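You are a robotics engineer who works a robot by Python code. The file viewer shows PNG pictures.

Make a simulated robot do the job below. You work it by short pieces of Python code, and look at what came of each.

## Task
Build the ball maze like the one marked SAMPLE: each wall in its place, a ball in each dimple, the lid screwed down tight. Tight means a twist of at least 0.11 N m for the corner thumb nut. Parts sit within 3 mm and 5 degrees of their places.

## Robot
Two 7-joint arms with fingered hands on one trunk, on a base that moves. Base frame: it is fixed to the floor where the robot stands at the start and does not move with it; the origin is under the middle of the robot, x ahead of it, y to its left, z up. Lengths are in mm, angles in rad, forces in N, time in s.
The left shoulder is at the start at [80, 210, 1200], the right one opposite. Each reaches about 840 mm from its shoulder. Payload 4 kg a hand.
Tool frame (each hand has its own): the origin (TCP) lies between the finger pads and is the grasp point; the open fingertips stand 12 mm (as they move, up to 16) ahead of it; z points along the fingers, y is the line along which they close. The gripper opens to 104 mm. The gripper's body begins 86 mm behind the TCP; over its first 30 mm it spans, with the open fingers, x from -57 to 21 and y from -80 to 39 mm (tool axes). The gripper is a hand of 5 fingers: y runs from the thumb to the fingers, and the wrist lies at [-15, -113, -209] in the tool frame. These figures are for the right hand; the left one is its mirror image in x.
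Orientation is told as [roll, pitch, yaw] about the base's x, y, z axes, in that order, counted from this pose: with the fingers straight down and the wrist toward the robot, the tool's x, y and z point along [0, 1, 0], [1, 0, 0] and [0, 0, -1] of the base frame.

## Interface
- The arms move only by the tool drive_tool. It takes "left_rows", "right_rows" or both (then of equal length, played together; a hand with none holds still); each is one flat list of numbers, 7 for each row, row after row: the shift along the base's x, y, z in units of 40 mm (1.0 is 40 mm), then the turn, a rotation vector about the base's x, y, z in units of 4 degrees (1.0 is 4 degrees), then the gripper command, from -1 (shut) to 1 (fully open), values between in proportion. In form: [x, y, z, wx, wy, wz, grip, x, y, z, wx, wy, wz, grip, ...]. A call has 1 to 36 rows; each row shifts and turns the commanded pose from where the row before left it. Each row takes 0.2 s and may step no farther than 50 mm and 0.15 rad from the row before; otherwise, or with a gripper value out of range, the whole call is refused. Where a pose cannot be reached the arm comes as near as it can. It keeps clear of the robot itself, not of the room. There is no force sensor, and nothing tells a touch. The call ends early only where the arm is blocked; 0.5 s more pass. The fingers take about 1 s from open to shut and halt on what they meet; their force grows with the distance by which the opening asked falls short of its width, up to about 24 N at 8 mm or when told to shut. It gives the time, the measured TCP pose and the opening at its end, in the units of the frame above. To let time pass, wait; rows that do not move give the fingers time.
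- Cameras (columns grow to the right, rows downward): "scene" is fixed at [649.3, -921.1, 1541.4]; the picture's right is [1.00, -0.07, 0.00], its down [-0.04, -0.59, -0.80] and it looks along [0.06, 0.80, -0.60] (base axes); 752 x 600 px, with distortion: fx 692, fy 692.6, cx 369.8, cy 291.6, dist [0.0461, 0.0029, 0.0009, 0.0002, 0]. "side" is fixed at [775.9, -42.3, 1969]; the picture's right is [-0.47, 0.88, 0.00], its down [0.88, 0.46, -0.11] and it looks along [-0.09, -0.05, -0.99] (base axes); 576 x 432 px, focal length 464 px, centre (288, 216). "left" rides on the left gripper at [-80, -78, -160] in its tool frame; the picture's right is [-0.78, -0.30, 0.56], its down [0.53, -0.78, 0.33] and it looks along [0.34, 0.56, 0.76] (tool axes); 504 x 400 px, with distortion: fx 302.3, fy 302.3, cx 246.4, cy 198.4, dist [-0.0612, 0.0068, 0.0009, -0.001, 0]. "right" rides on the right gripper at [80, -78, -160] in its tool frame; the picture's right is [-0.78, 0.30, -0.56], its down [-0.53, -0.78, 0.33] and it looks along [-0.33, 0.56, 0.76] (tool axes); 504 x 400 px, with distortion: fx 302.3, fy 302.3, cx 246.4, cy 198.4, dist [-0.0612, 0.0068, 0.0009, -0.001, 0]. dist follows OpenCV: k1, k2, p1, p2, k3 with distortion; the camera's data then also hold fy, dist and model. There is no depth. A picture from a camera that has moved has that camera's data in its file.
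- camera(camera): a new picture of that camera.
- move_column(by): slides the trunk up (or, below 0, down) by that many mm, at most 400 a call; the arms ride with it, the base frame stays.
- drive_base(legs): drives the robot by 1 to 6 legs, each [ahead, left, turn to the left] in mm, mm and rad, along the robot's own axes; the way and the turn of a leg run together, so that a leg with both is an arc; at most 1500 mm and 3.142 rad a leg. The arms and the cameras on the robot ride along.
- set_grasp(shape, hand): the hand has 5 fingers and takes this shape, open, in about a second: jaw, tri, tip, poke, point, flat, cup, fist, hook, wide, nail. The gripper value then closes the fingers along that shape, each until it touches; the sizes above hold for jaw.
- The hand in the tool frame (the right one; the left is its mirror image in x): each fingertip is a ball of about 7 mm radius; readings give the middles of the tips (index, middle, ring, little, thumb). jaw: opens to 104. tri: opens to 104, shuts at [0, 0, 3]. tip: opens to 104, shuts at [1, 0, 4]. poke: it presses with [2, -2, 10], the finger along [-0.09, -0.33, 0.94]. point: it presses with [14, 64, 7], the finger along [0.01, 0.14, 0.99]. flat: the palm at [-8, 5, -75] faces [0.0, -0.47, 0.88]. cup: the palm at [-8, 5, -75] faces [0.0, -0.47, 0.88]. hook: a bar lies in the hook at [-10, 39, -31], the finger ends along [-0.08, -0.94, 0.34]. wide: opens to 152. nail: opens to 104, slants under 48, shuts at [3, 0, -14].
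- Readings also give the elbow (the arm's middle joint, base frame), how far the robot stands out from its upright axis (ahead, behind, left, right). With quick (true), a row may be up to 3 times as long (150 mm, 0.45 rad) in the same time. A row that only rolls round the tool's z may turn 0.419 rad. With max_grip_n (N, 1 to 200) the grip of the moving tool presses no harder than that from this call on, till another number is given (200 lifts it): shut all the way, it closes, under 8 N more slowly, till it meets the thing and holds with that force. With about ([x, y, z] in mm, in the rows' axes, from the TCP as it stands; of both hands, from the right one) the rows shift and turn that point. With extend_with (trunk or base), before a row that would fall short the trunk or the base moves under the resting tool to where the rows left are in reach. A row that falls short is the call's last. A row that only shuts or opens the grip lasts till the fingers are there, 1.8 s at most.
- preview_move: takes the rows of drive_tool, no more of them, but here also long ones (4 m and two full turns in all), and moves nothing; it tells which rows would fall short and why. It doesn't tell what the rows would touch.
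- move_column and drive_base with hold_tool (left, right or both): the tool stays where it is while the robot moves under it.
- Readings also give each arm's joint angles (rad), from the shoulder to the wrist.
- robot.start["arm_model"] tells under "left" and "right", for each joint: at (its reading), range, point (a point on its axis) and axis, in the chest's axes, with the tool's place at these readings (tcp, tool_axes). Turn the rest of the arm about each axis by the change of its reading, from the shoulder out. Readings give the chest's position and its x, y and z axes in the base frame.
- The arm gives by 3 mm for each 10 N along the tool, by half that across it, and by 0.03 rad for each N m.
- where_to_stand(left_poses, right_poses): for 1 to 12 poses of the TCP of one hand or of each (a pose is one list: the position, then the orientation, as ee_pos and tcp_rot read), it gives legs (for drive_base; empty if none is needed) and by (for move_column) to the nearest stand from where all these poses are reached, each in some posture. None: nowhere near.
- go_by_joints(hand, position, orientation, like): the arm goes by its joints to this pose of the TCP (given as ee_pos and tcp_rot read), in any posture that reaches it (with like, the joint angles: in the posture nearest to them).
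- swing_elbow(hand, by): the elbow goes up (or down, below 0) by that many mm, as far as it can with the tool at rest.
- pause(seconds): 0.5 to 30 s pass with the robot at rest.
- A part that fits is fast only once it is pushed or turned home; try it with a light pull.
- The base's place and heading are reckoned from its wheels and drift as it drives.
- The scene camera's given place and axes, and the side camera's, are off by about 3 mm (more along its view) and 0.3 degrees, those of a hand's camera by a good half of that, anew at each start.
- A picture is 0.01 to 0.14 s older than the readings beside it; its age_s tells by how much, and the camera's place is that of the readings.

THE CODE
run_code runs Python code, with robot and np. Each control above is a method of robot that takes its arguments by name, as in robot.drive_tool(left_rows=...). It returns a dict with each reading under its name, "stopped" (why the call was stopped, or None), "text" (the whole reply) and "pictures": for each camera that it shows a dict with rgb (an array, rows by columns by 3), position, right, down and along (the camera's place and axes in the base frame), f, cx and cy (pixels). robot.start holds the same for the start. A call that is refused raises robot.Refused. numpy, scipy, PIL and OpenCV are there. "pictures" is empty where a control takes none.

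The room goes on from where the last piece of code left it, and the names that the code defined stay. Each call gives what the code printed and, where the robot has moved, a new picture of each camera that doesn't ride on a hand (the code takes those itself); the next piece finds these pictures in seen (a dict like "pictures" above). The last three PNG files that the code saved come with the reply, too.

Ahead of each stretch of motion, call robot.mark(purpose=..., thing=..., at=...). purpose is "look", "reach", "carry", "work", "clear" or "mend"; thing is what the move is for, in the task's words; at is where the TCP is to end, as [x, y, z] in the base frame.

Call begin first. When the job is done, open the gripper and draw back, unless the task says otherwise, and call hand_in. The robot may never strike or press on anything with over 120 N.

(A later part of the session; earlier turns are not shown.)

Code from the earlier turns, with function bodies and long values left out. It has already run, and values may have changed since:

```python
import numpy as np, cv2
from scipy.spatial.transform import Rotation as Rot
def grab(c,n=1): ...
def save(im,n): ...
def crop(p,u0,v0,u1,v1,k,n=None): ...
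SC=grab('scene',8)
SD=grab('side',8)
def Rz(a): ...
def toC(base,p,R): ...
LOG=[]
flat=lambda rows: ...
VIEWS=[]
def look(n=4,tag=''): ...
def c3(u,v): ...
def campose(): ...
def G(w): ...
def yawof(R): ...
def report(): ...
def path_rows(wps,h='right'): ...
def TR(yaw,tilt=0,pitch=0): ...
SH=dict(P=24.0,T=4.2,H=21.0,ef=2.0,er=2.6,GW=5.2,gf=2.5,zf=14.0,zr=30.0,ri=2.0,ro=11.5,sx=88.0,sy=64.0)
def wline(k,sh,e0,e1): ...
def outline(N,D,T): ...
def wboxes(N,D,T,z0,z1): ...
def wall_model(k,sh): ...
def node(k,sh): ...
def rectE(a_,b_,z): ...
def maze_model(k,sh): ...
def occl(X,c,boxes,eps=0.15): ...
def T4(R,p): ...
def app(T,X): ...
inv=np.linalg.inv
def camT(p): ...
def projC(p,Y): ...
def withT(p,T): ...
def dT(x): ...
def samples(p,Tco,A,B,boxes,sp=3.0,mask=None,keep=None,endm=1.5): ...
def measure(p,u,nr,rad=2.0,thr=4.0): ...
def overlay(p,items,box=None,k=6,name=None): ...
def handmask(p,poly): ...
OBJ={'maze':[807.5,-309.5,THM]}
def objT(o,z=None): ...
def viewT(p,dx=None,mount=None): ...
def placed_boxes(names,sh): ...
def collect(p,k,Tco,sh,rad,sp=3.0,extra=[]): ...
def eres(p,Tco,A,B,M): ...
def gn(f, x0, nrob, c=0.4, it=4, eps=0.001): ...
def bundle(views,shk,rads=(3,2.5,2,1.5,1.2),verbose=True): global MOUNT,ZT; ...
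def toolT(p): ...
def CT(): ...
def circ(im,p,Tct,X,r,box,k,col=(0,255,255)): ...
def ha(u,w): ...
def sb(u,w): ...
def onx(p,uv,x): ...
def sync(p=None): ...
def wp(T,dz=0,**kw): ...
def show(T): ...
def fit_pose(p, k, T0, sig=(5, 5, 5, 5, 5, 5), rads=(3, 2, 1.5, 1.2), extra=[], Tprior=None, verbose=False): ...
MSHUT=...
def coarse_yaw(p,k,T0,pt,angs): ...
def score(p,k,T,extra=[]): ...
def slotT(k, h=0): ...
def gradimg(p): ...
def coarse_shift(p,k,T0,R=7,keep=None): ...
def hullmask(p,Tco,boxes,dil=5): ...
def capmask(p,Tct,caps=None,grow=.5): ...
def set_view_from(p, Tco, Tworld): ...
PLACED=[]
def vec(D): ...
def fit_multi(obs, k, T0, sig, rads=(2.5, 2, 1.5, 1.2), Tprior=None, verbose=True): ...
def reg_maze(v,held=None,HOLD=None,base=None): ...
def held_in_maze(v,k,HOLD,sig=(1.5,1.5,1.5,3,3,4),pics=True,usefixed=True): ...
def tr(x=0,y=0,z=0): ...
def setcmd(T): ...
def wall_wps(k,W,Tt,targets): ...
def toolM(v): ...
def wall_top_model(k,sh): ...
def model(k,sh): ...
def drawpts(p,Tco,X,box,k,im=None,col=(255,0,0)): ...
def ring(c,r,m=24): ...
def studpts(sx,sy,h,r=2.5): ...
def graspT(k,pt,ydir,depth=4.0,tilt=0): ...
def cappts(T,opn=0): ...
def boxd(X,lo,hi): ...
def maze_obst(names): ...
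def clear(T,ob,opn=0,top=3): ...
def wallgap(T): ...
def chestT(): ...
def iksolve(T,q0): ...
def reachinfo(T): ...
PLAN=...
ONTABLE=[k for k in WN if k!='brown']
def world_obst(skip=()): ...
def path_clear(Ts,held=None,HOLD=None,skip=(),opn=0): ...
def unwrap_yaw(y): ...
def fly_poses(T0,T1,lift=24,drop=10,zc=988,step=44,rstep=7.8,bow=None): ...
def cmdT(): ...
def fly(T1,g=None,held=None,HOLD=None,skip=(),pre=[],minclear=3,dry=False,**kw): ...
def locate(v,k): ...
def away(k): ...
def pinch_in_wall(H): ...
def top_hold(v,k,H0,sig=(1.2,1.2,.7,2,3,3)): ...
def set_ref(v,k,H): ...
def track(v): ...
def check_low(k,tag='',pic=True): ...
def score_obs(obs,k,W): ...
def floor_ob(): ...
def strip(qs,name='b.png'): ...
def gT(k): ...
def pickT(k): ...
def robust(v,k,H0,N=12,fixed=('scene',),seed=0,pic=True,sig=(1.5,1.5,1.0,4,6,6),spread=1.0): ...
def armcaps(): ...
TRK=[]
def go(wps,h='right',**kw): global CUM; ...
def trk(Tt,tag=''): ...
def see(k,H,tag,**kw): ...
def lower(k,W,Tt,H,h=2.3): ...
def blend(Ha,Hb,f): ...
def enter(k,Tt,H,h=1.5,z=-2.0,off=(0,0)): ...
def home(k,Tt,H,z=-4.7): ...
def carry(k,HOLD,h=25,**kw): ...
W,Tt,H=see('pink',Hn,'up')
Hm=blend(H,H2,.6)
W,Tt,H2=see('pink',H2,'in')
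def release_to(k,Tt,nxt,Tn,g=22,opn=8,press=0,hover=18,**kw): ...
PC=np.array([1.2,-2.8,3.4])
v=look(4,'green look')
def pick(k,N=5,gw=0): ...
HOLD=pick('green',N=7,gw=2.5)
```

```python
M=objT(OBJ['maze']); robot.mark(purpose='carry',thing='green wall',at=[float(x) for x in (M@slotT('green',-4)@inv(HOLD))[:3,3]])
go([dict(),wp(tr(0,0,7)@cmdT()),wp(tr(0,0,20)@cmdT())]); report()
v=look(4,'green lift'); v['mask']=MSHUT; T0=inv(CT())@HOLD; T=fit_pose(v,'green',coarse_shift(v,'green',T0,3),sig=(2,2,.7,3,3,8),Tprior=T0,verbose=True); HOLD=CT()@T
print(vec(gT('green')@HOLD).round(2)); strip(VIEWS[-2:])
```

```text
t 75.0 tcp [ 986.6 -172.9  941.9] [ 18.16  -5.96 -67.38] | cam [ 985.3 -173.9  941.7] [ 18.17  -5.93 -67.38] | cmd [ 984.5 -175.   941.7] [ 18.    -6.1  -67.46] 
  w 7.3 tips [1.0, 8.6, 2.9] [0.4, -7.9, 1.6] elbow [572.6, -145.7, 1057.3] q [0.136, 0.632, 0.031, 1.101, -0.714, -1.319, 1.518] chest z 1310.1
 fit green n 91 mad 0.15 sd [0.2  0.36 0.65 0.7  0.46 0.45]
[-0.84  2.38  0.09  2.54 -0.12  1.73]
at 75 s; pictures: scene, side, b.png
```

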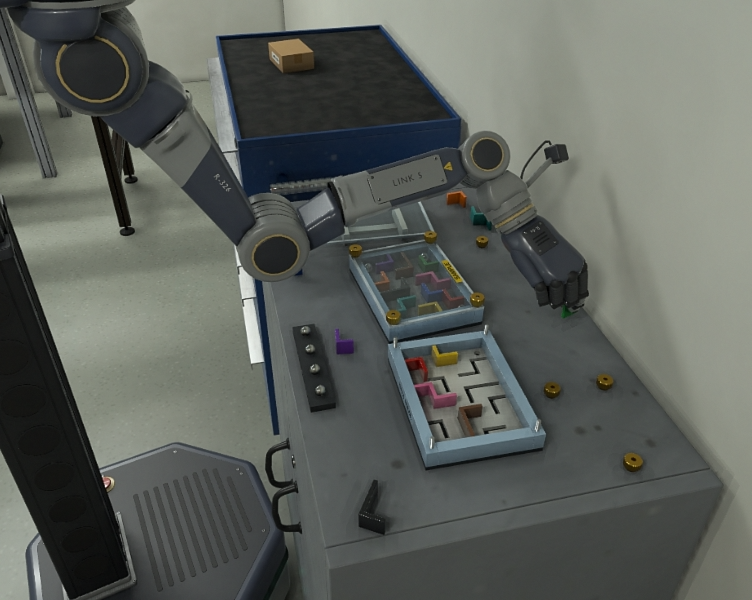

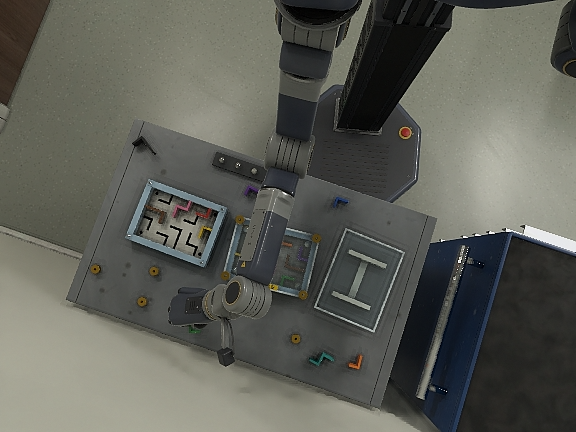

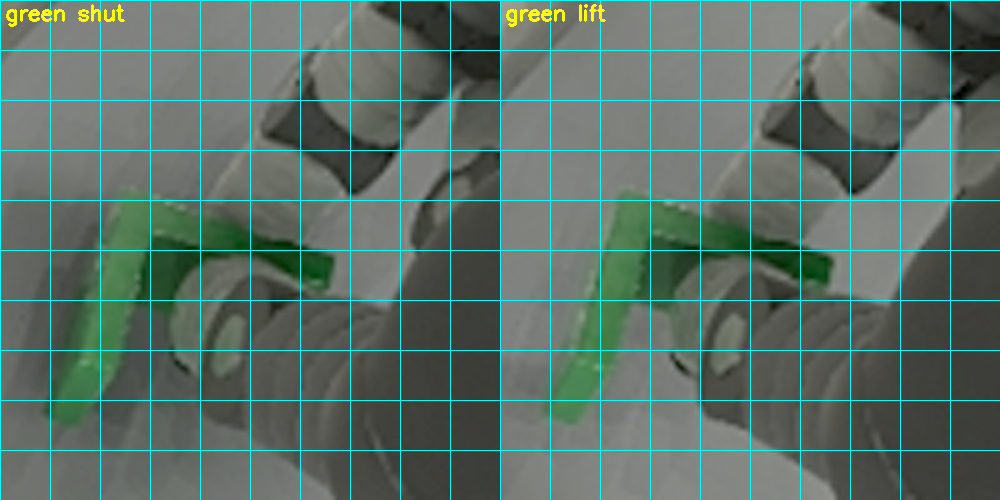

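```python
def carry(k,HOLD,h=25,lift=20,**kw):
    M=objT(OBJ['maze']); o=away(k)*2
    robot.mark(purpose='carry',thing=k+' wall',at=[float(x) for x in (M@slotT(k,-4)@inv(HOLD))[:3,3]])
    fly(M@tr(o[0],o[1],0)@slotT(k,h)@inv(HOLD),held=k,HOLD=HOLD,lift=lift,**kw)
    TRK.clear()
    return see(k,HOLD,'hover',N=20,spread=1.3)
W,Tt,H=carry('green',HOLD,lift=0)
print(clear(slotT('green',-4.3)@inv(H),maze_obst(PLACED),1.0,5))
```

```text
rows 12 clear [(7.8, 11, 'held', 'rim'), (18.8, 11, 'held', 'brown'), (20.7, 11, 'held', 'pink'), (29.3, 11, 'th2', 'stud')]
t 77.7 tcp [ 780.7 -366.9  959.4] [18.62 -3.55  1.49] | cam [ 780.7 -367.4  958.7] [18.52 -3.65  1.48] | cmd [ 780.  -368.4  957.9] [18.11 -3.49  1.54] 
  w 4.7 tips [1.0, 8.6, 2.9] [0.8, -8.2, 2.7] elbow [497.4, -228.9, 1022.7] q [0.953, 0.37, 0.347, 1.578, 0.618, -1.674, -0.689] chest z 1309.7
 fit maze n 970 mad 0.09 sd [0.05 0.07 0.11 0.05 0.07 0.03]
 fit green n [91] mad 0.21 sd [0.14 0.39 0.84 0.69 0.36 0.42]
  by hold   [-0.56  2.48 26.85  0.07  0.49 -0.02] 
  hand only [-0.84  2.98 26.81  0.93  0.09 -1.59] 
  best      [-0.84  2.98 26.81  0.93  0.09 -1.59] scores [0.78, 0.77, 0.76, 0.76] 
  hold [-1.13  2.87  0.07  3.41 -0.46  0.15] [15.77 -1.87 17.46] tipmid [16.5  1.1 18.1]
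  offset(maze axes) [0. 0. 0.]
[(0.5, 'thumbtip', 'rim'), (3.6, 'idxtip', 'brown'), (5.3, 'idx2', 'brown'), (5.9, 'th2', 'rim'), (11.3, 'm1', 'brown')]
at 78 s; pictures: scene, side, a.png
```

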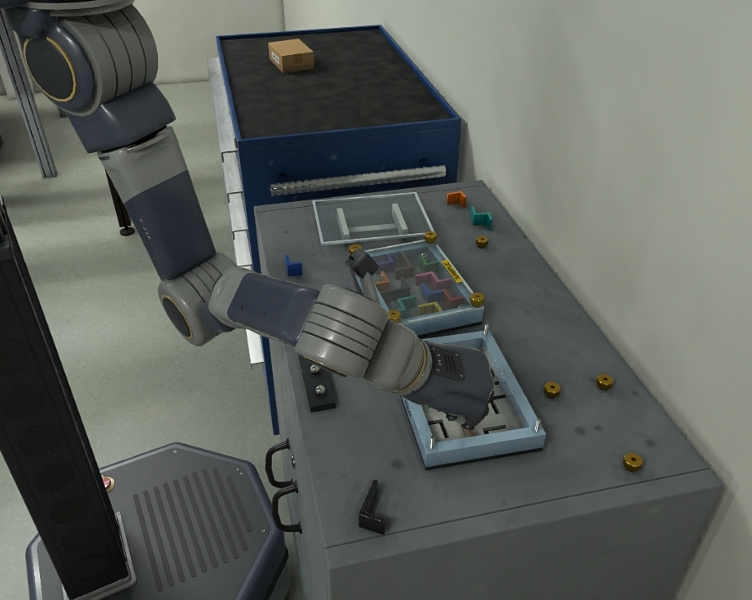

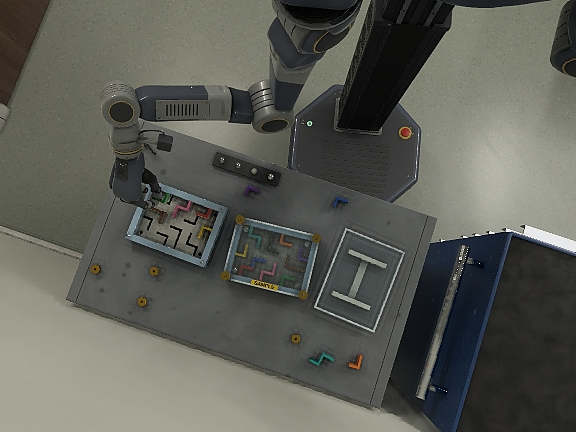

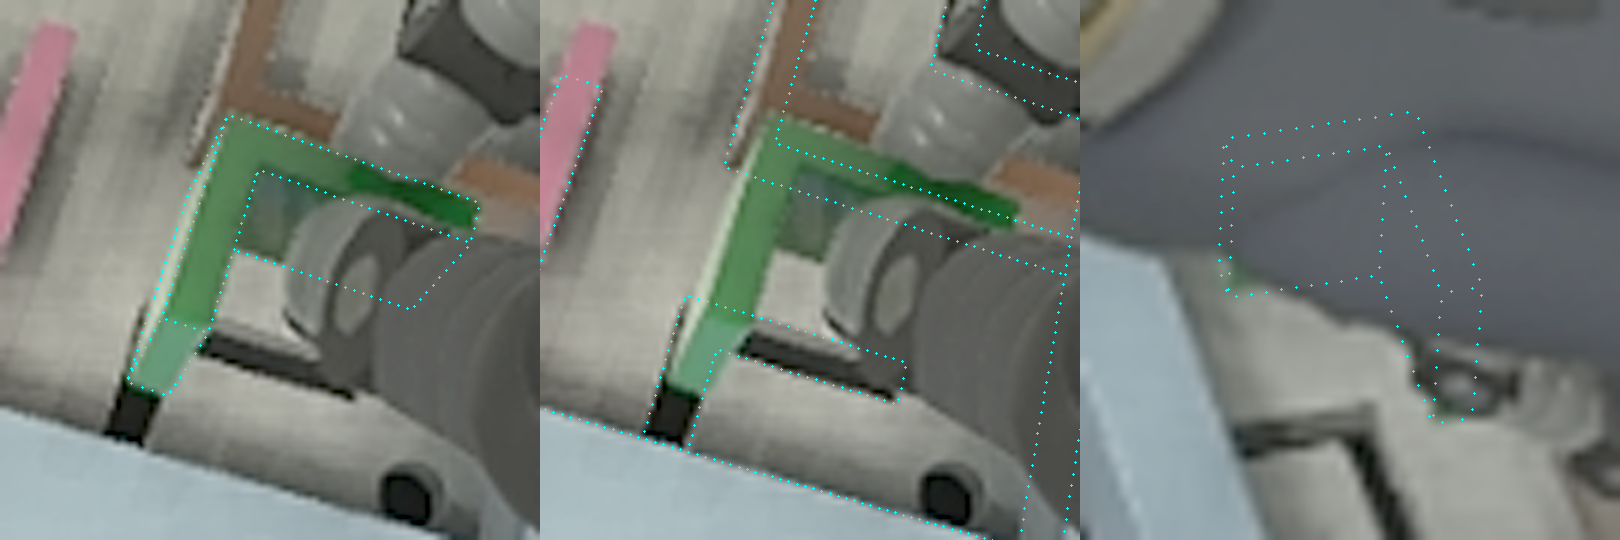

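```python
def robust(v,k,H0,N=12,fixed=('scene','side'),seed=0,pic=True,sig=(1.5,1.5,0.8,4,6,6),spread=1.0):
    Tt=toolM(v); vv=dict(v); vv['mask']=MSHUT; ob=model('maze',SH)[2]+placed_boxes(PLACED,SH)+floor_ob(); obs=[(vv,v['Tm'],1.0,ob)]; fx=[]
    for nm,F,wt in(('scene',SC,.6),('side',SD,.4)):
        s=grab(nm,6); s.update(fixed=True,dx=F['dx']); Tcf=inv(viewT(s))@objT(OBJ['maze']); s['mask']=capmask(s,Tcf@Tt)|capmask(s,inv(viewT(s)),armcaps()); fx.append((s,Tcf))
        if nm in fixed: obs.append((s,Tcf,wt,ob))
    rng=np.random.default_rng(seed); c=app(inv(H0),PC); res=[]; Rw=inv(H0)[:3,:3]
    for i in range(N):
        x=rng.normal(size=6)*np.array([1,.7,.5,1.5,3,4])*(i>0)*spread; x=np.r_[Rw@x[:3],Rw@x[3:]]
        W0=Tt@H0@tr(*c)@dT(x)@tr(*-c)
        W=fit_multi(obs,k,W0,sig,rads=(2.5,1.5,1.2),Tprior=Tt@H0,verbose=False); res.append((score_obs(obs,k,W),W))
    res.sort(key=lambda z:-z[0])
    W=fit_multi(obs,k,res[0][1],sig,rads=(1.2,),Tprior=Tt@H0); W1=fit_multi(obs[:1],k,W,sig,rads=(1.2,),Tprior=Tt@H0,verbose=False)
    S=inv(slotT(k)); H=inv(Tt)@W
    print('  by hold  ',vec(S@Tt@H0).round(2),'\n  hand only',vec(S@W1).round(2),'\n  best     ',vec(S@W).round(2),'scores',[round(z[0],2) for z in res[:4]],'\n  hold',vec(gT(k)@H).round(2),pinch_in_wall(H),'tipmid',app(inv(H),v['tips'][[0,4]].mean(0)).round(1))
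    if pic:
        X=np.mean(model(k,SH)[0],0); ims=[]
        for (p,Tcf),hw,kk in zip([(v,v['Tm']),(v,v['Tm'])]+fx,(48,48,24,16),(5,5,10,15)):
            c=projC(p,app(Tcf@W,X)).round().astype(int); box=(c[0]-hw,c[1]-hw,c[0]+hw,c[1]+hw)
            ims.append(overlay(p,[(Tcf,model('maze',SH)) if len(ims)==1 else (Tcf@W,model(k,SH))],box,kk))
        save((255*(np.hstack(ims)/255.)**.6).astype(np.uint8),'a.png')
    v['obs']=obs; v['W']=W
    return W,Tt,H
W,Tt,H=robust(VIEWS[-1],'green',H); Hh=H
W,Tt,H=lower('green',W,Tt,H,h=2.3)
```

```text
fit green n [91, 16] mad 0.2 sd [0.14 0.33 0.67 0.67 0.35 0.42]
  by hold   [-0.84  2.98 26.81  0.93  0.09 -1.59] 
  hand only [-0.84  3.03 26.75  0.99  0.1  -1.6 ] 
  best      [-0.84  3.03 26.75  0.97  0.11 -1.61] scores [0.78, 0.77, 0.77, 0.75] 
  hold [-1.13  2.92  0.01  3.45 -0.45  0.14] [15.76 -1.9  17.53] tipmid [16.4  1.  18.1]
t 78.8 tcp [ 777.5 -368.8  933.5] [18.16 -2.41  3.04] | cam [ 780.2 -369.2  934.3] [18.16 -2.4   3.  ] | cmd [ 778.9 -369.   935.1] [18.41 -2.56  3.11] 
  w 4.7 tips [1.0, 8.6, 2.9] [0.8, -8.2, 2.7] elbow [492.7, -228.0, 1022.5] q [0.956, 0.358, 0.342, 1.513, 0.607, -1.634, -0.752] chest z 1309.7
 fit maze n 1006 mad 0.09 sd [0.05 0.07 0.09 0.05 0.06 0.03]
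 fit green n [83, 15] mad 0.15 sd [0.13 0.38 0.7  0.72 0.37 0.43]
  by hold   [ 0.52  1.08  1.06 -0.22 -0.21 -0.15] 
  hand only [ 0.49  1.08  0.98 -0.52 -0.25 -0.13] 
  best      [ 0.5   1.07  1.   -0.52 -0.26 -0.13] scores [0.79, 0.79, 0.78, 0.77] 
  hold [-1.15  2.92 -0.05  3.15 -0.5   0.15] [15.79 -1.99 17.56] tipmid [16.5  0.9 18.2]
  offset(maze axes) [ 0.45  0.61 -1.18]
at 79 s; pictures: scene, side, a.png
```

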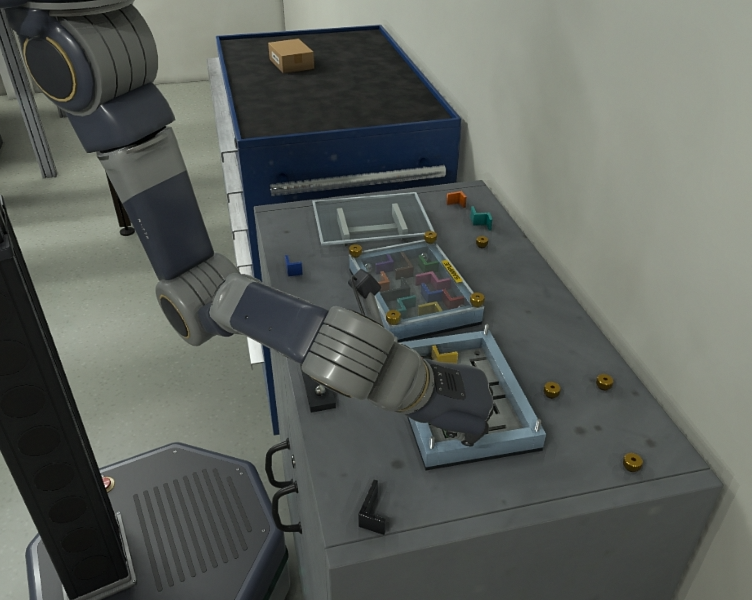

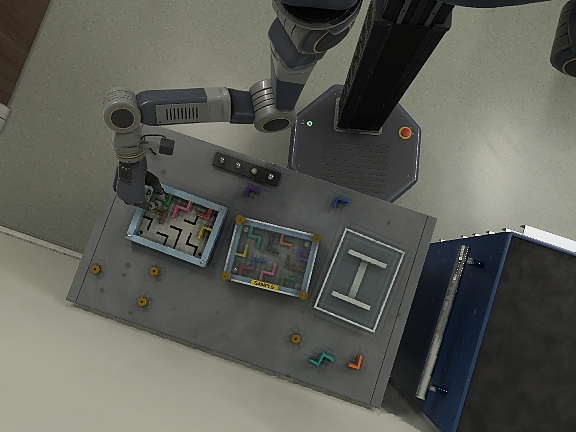

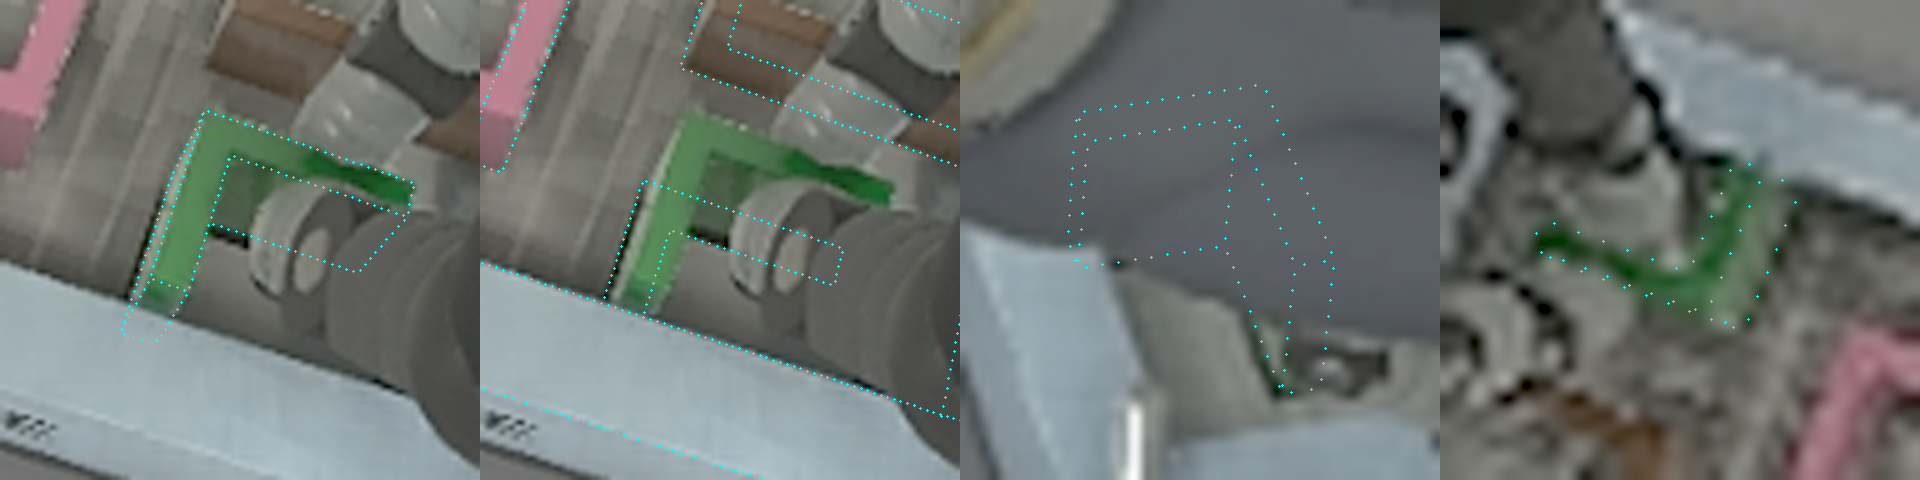

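```python
W,Tt,H2=enter('green',Tt,H,h=1.5,z=-2.0)
```

```text
t 79.7 tcp [ 778.  -367.9  932.7] [18.56 -2.81  3.55] | cam [ 779.3 -369.8  932.2] [18.42 -2.97  3.56] | cmd [ 778.3 -369.1  930.9] [18.49 -2.85  3.08] 
  w 4.7 tips [1.0, 8.6, 2.9] [0.8, -8.2, 2.7] elbow [492.7, -228.0, 1022.5] q [0.96, 0.356, 0.346, 1.503, 0.62, -1.634, -0.768] chest z 1309.7
 fit maze n 988 mad 0.09 sd [0.05 0.07 0.1  0.05 0.06 0.03]
 fit green n [78, 15] mad 0.19 sd [0.14 0.4  0.66 0.64 0.41 0.46]
  by hold   [ 0.43  0.07 -0.33  0.01  0.05  0.37] 
  hand only [ 0.53 -0.42 -0.41 -1.55 -0.26  0.08] 
  best      [ 0.52 -0.46 -0.33 -1.56 -0.24  0.07] scores [0.76, 0.76, 0.76, 0.76] 
  hold [-1.05  2.39 -0.08  1.58 -0.78 -0.16] [15.8  -1.86 17.43] tipmid [16.5  1.1 18.1]
  offset(maze axes) [0.89 0.8  0.48]
at 80 s; pictures: scene, side, a.png
```

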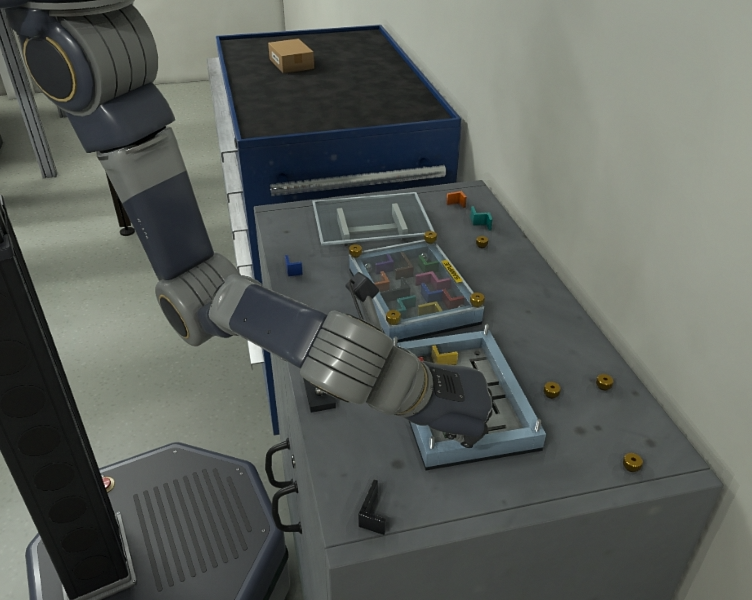

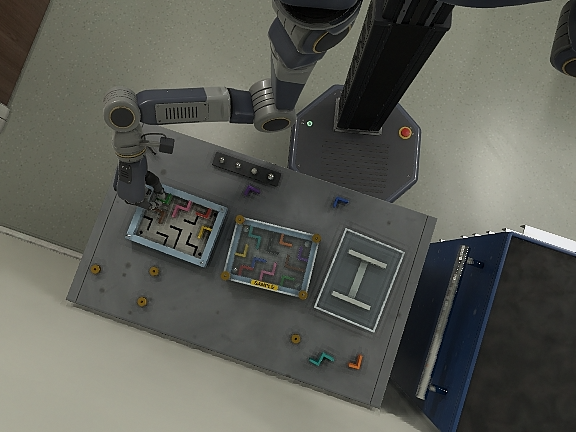

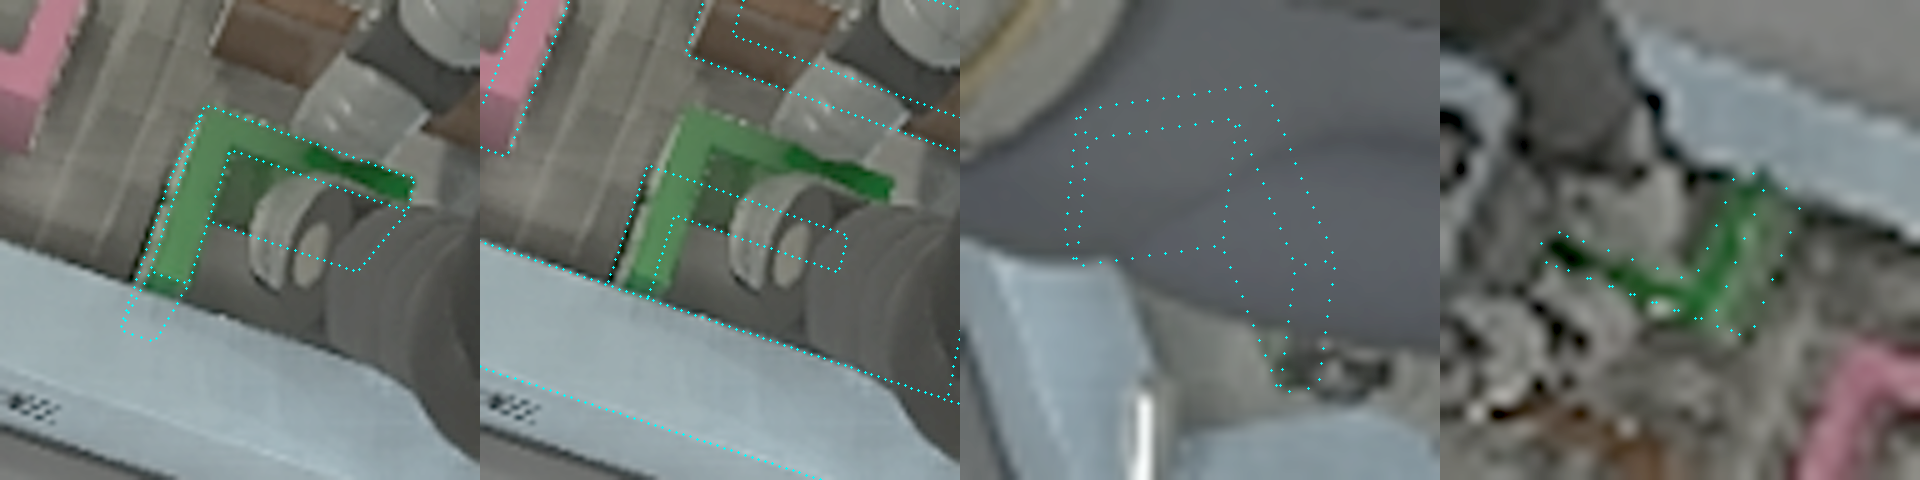

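```python
Hm=blend(H,H2,.4)
go(wall_wps('green',Tt@Hm,Tt,[(-0.15,0.05,0.6,3),(-0.15,0.05,-2.2,1.5)])); report()
W,Tt,H2=see('green',H,'in',spread=.7)
```

```text
t 80.6 tcp [ 777.4 -368.   929.5] [18.39 -3.27  2.98] | cam [ 778.4 -368.1  929.1] [18.33 -3.34  2.93] | cmd [ 778.3 -368.9  930.7] [18.65 -3.47  3.2 ] 
  w 4.7 tips [1.0, 8.6, 2.9] [0.8, -8.2, 2.7] elbow [487.6, -224.2, 1019.4] q [0.958, 0.342, 0.349, 1.51, 0.627, -1.618, -0.77] chest z 1309.7
 fit maze n 996 mad 0.09 sd [0.05 0.07 0.09 0.05 0.06 0.03]
 fit green n [59, 8] mad 0.17 sd [0.29 0.89 0.72 2.14 0.81 0.54]
  by hold   [-0.48  0.06 -3.02  0.45 -0.12 -0.13] 
  hand only [-0.27  0.47 -2.89  2.73 -0.99  0.52] 
  best      [-0.28  0.41 -2.82  2.67 -0.98  0.53] scores [0.76, 0.75, 0.75, 0.73] 
  hold [-0.95  3.26  0.17  5.37 -1.37  0.8 ] [15.82 -1.85 17.21] tipmid [16.6  1.1 17.7]
  offset(maze axes) [ 0.51  0.58 -0.27]
at 81 s; pictures: scene, side, a.png
```

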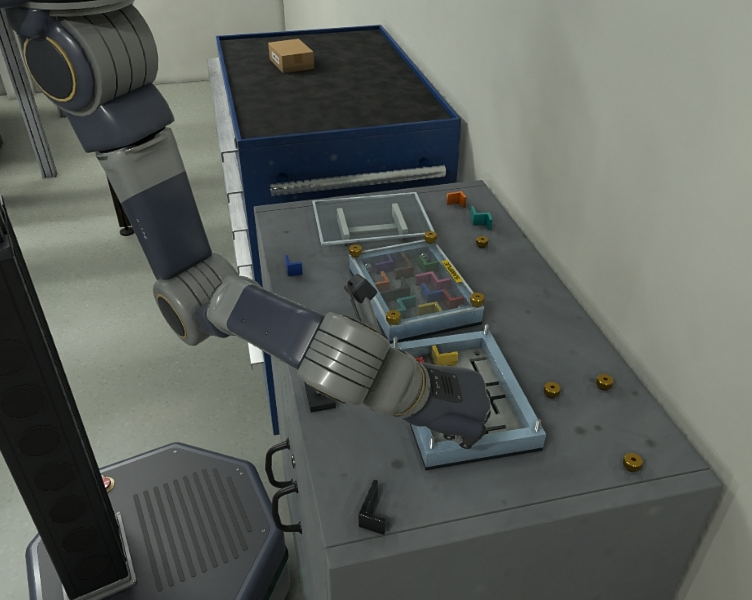

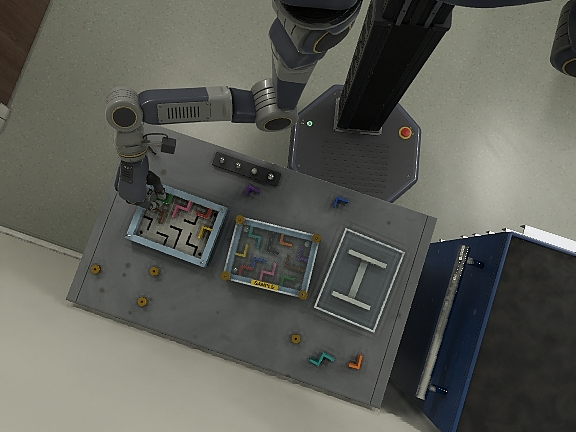

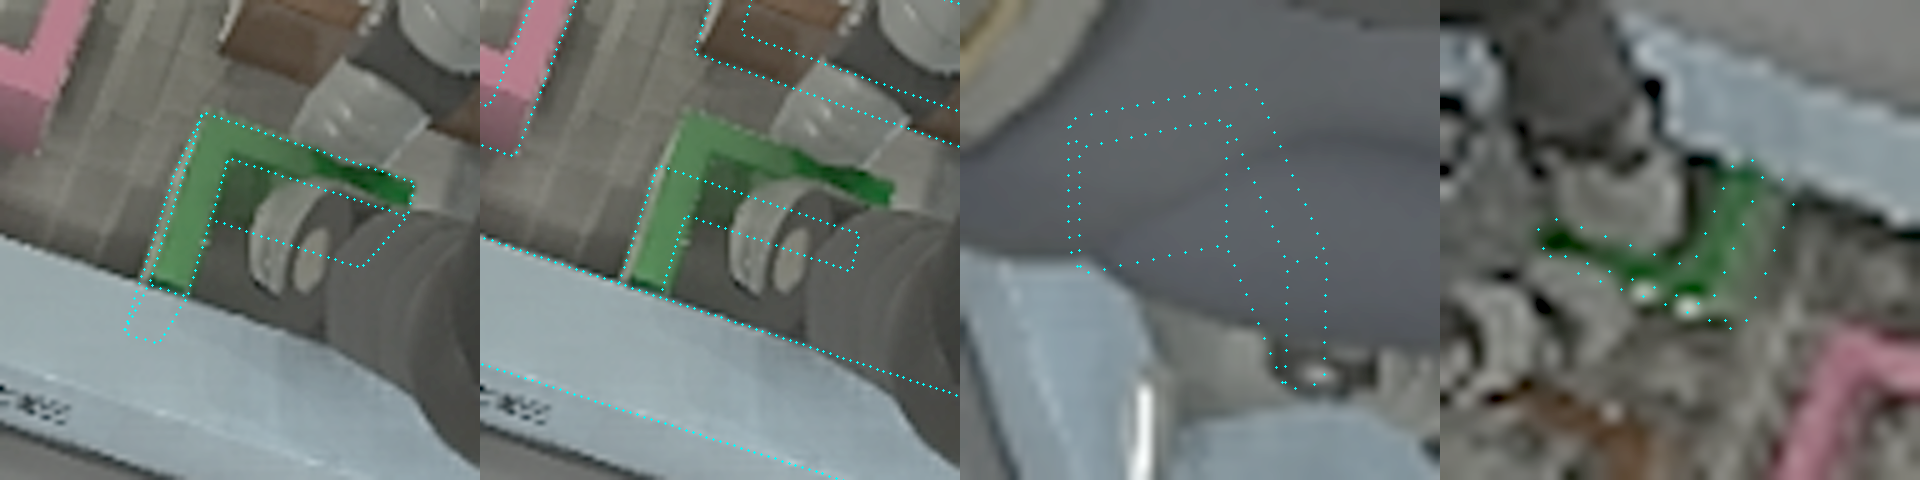

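```python
ROFF=Rot.from_rotvec([-4.5,0,2],degrees=True).as_matrix(); PC=np.array([0.7,-0.8,3.0])
PLAN['orange']=((0,12.5),180,0)
robot.mark(purpose='work',thing='green wall',at=[778,-369,928])
release_to('green',Tt,'orange wall',pickT('orange'),press=1.6)
HOLD=pick('orange',N=7,gw=2.5)
```

```text
rows 18 clear [(8.7, 15, 'thumbtip', 'orange'), (26.8, 15, 'thumbtip', 'table'), (31.3, 0, 'thumbtip', 'green'), (32.1, 0, 'thumbtip', 'rim')]
t 87.1 tcp [904.4 185.2 937.1] [ 0.29 -4.58 10.14] | cam [905.2 185.2 937.5] [ 0.31 -4.71 10.14] | cmd [905.1 183.7 939.2] [ 0.08 -4.5   9.9 ] 
  w 23.1 tips [-0.4, 17.8, 3.0] [-0.4, -19.5, 3.2] elbow [584.0, -80.8, 1084.5] q [-0.202, 0.785, -0.33, 0.934, -0.239, -1.122, 0.757] chest z 1310.9
 fit orange n 94 mad 0.14 sd [0.35 0.28 0.71 0.18 0.2  0.43]
 off from map [-0.82  0.26 -0.25  0.05 -0.    0.39]
 fit orange n 107 mad 0.12 sd [0.31 0.26 0.58 0.18 0.19 0.3 ]
 off from map [ 0.06 -0.03 -0.59  0.06 -0.01  0.37]
 pinch centre error [ 0.28  1.22 -0.34]
t 89.4 tcp [905.9 182.4 921.5] [-0.11 -4.47 10.2 ] | cam [905.2 182.6 920.6] [-0.25 -4.49 10.16] | cmd [905.1 182.5 920.9] [-0.23 -4.49  9.81] 
  w 4.0 tips [1.1, 6.4, 4.1] [-0.5, -9.3, 3.0] elbow [586.0, -82.4, 1082.9] q [-0.204, 0.777, -0.333, 0.895, -0.251, -1.086, 0.773] chest z 1310.9
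 hold vs plan [ 1.03 -0.9  -0.08 -0.4  -0.78  1.17] score 0.81 [-0.52 13.29 17.7 ]
at 89 s; pictures: scene, side, b.png
```

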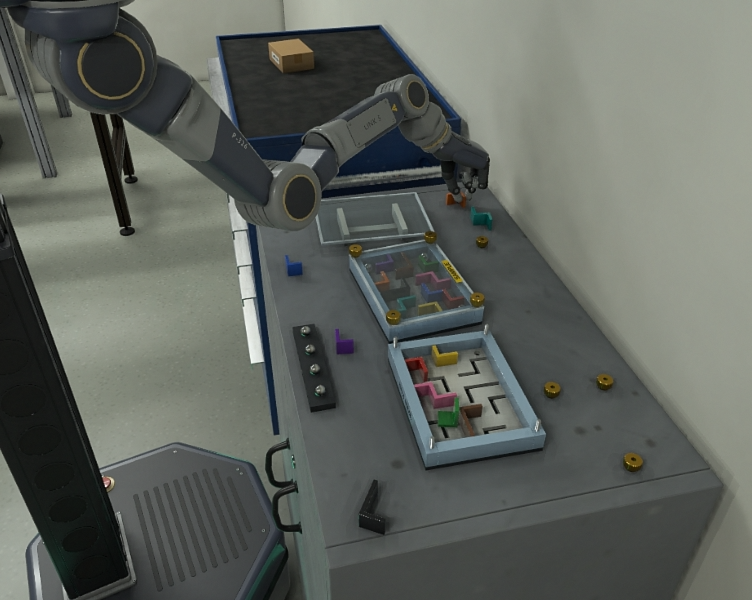

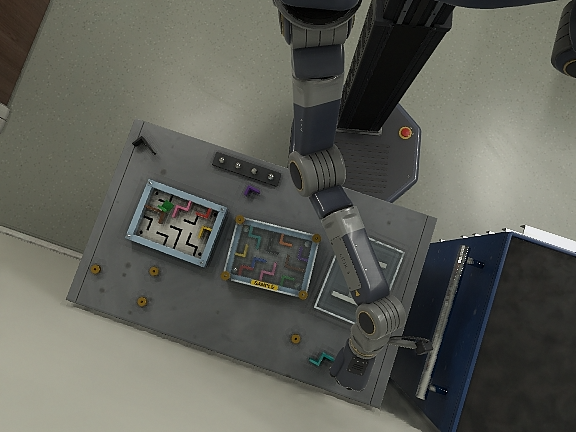

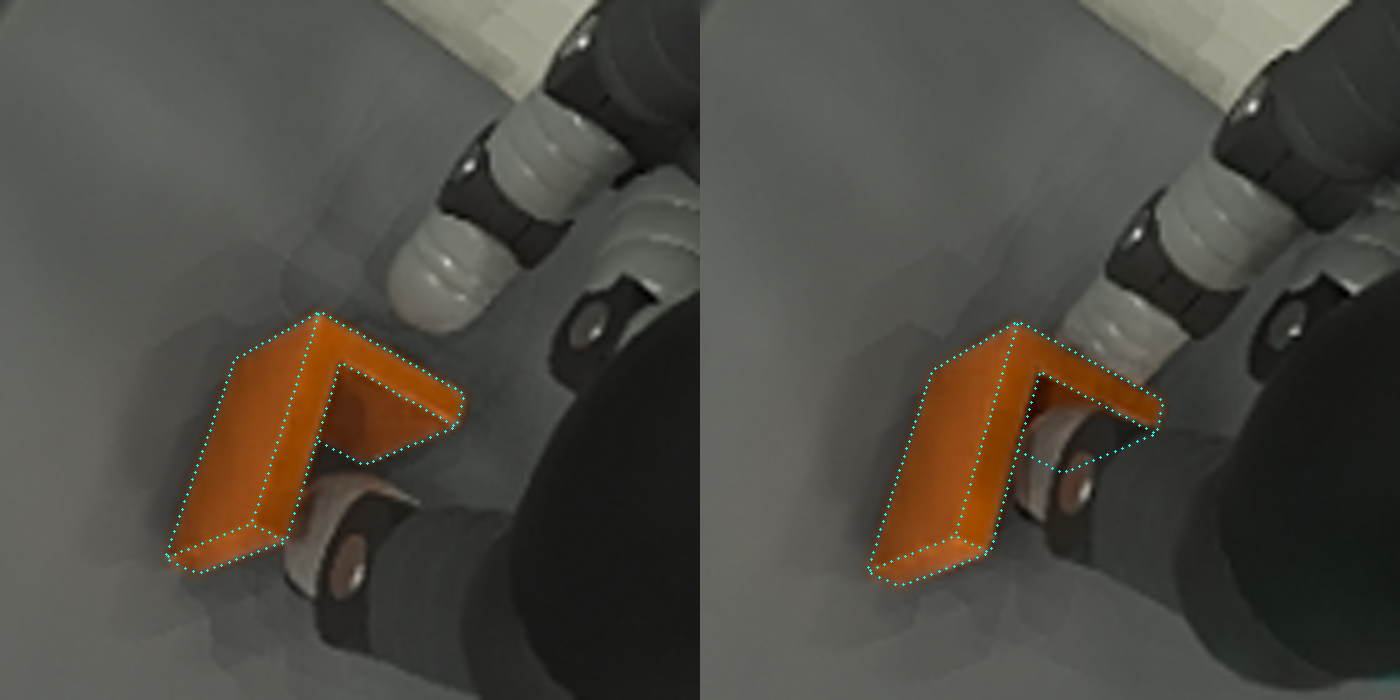

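```python
def check_maze(name='a.png',names=None):
    names=PLACED if names is None else names; ims=[]
    for nm,F,box,kk in(('scene',SC,(385,320,550,470),6),('side',SD,(120,172,232,272),9)):
        s=grab(nm,8); s.update(fixed=True,dx=F['dx']); Tcf=inv(viewT(s))@objT(OBJ['maze'])
        ims.append(overlay(s,[(Tcf@slotT(k,-4.2),model(k+'^',SH)) for k in names],box,kk))
    save(np.hstack(ims),name)
check_maze()
s=grab('scene',8); crop(s,410,370,510,450,12,'b.png');
```

```text
at 89 s; pictures: a.png, b.png
```

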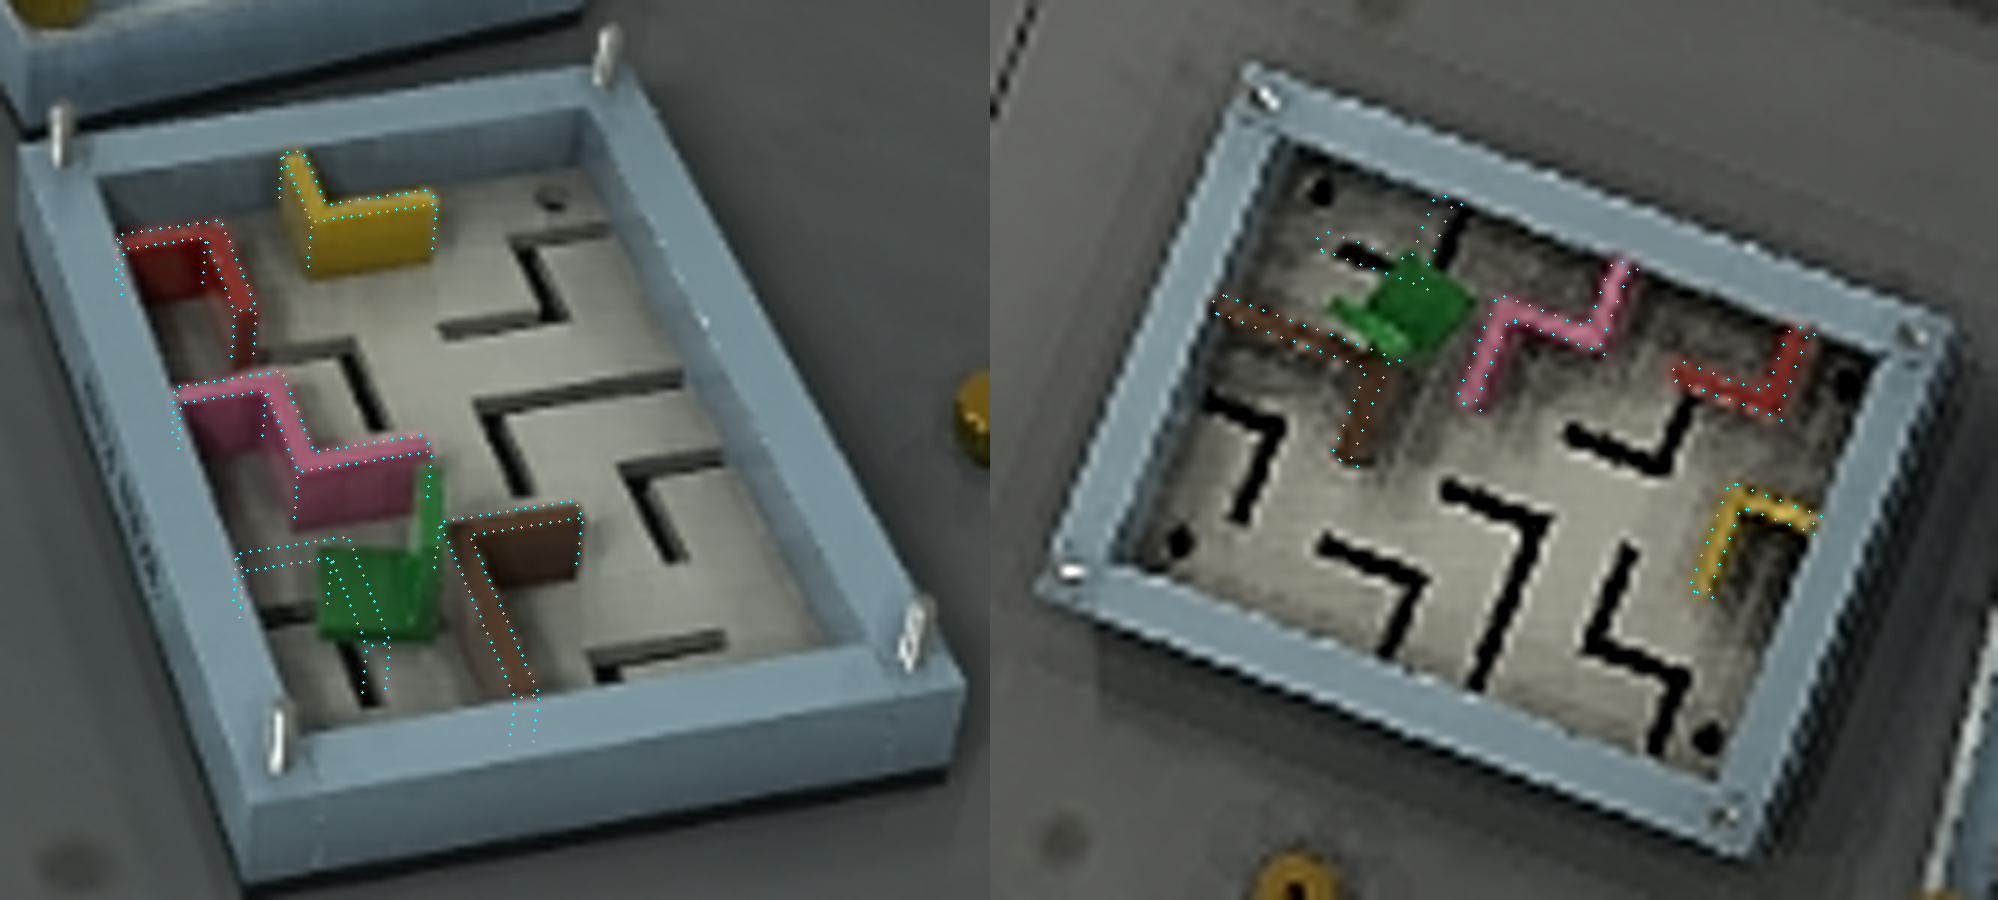

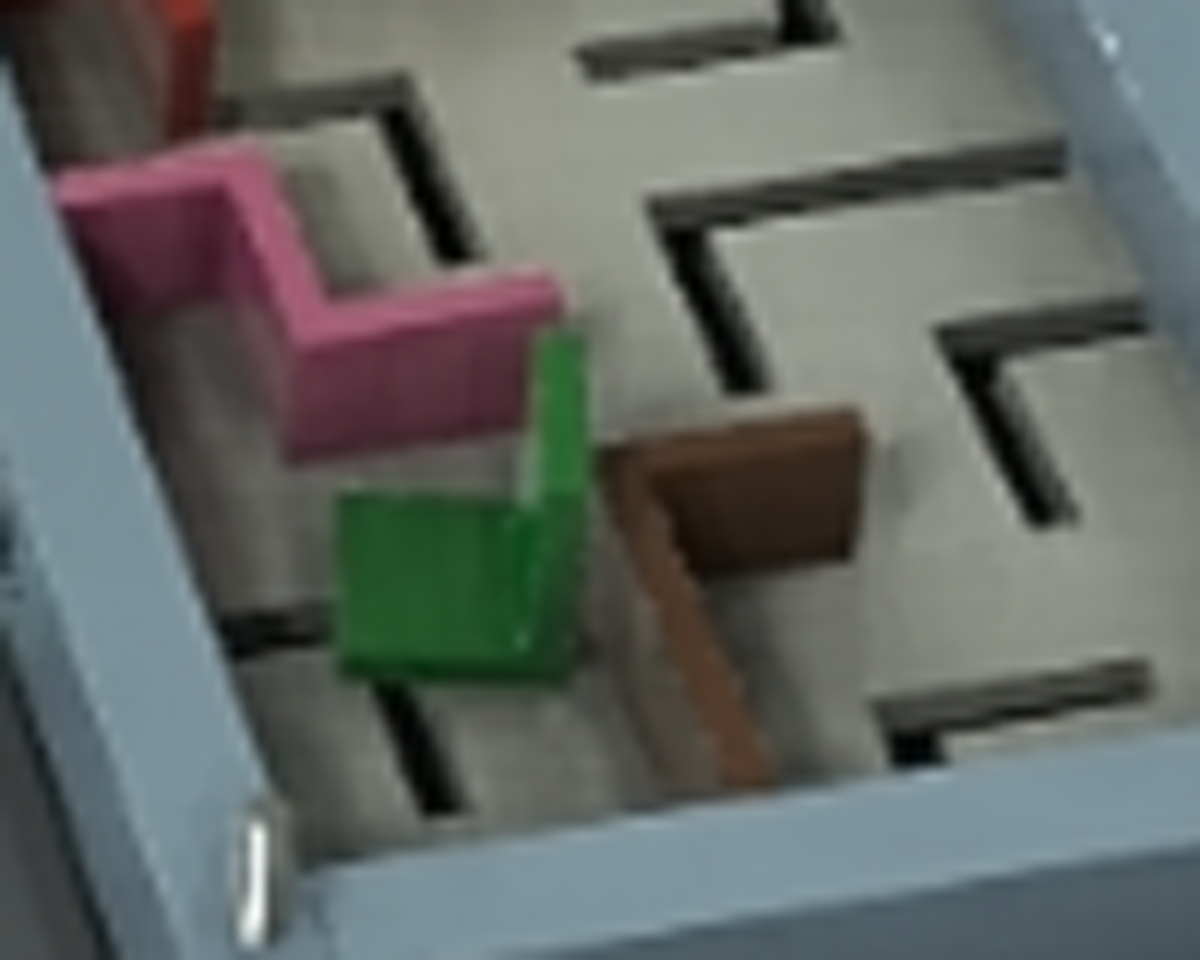

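```python
PLACED.remove('green')
for l in LOG:
    if l['right_grip_width']<12 and l['right_grip_width']>5 or 80<l['time']<88: print(l['time'],l['right_grip_width'],l['right_fingertips'][0],l['right_fingertips'][4],l['right_ee_pos'])
def fixed_obs():
    out=[]
    for nm,F,wt in(('scene',SC,.6),('side',SD,.4)):
        s=grab(nm,8); s.update(fixed=True,dx=F['dx']); Tcf=inv(viewT(s))@objT(OBJ['maze']); s['mask']=capmask(s,inv(viewT(s))@T4(*campose()[::-1]))|capmask(s,inv(viewT(s)),armcaps())
        out.append((s,Tcf,wt,model('maze',SH)[2]+placed_boxes(PLACED,SH)))
    return out
fo=fixed_obs(); res=[]
def fallen(x,y,a_): return T4(Rz(a_)@Rot.from_euler('y',-90,degrees=True).as_matrix(),[x,y,SH['zf']+2.4])
for x in range(40,56,3):
    for y in range(-26,-12,3):
        for a_ in(-25,-15,-5): res.append((score_obs(fo,'green',fallen(x,y,a_)),x,y,a_))
res.sort(reverse=True); rs=[]
for sc,x,y,a_ in res[:8]:
    Wf=fit_multi(fo,'green',fallen(x,y,a_),(.5,4,4,8,2,2),verbose=False); rs.append((score_obs(fo,'green',Wf),Wf))
sc,WG=max(rs,key=lambda z:z[0]); print(sc,WG.round(2))
save(np.hstack([overlay(fo[0][0],[(fo[0][1]@WG,model('green',SH))],(425,385,480,440),14),overlay(fo[1][0],[(fo[1][1]@WG,model('green',SH))],(149,190,184,225),22)]),'a.png')
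```

```text
20.7 8.6 [0.8, 12.1, 4.7] [0.1, -12.5, 3.0] [804.5, -365.9, 930.2]
38.3 6.5 [1.2, 8.9, 4.7] [1.1, -11.3, 1.3] [767.3, -267.5, 930.5]
51.6 7.9 [1.0, 10.1, 4.4] [0.2, -12.0, 3.8] [801.8, -246.7, 928.4]
68.8 11.3 [0.8, 10.2, 2.9] [-0.8, -12.2, 2.6] [759.0, -305.6, 928.2]
73.8 7.7 [1.0, 8.6, 2.9] [0.4, -7.9, 1.6] [984.5, -174.5, 922.5]
75.0 7.3 [1.0, 8.6, 2.9] [0.4, -7.9, 1.6] [986.6, -172.9, 941.9]
80.6 4.7 [1.0, 8.6, 2.9] [0.8, -8.2, 2.7] [777.4, -368.0, 929.5]
81.6 4.7 [1.0, 8.6, 2.9] [0.8, -8.2, 2.7] [775.9, -367.0, 928.9]
82.3 7.7 [0.4, 9.8, 3.9] [-0.6, -9.4, 1.4] [778.0, -367.5, 926.9]
87.1 23.1 [-0.4, 17.8, 3.0] [-0.4, -19.5, 3.2] [904.4, 185.2, 937.1]
0.7354792659809272 [[  0.01   0.25  -0.97  49.7 ]
 [ -0.     0.97   0.25 -21.44]
 [  1.     0.     0.01  14.15]
 [  0.     0.     0.     1.  ]]
at 89 s; pictures: a.png
```

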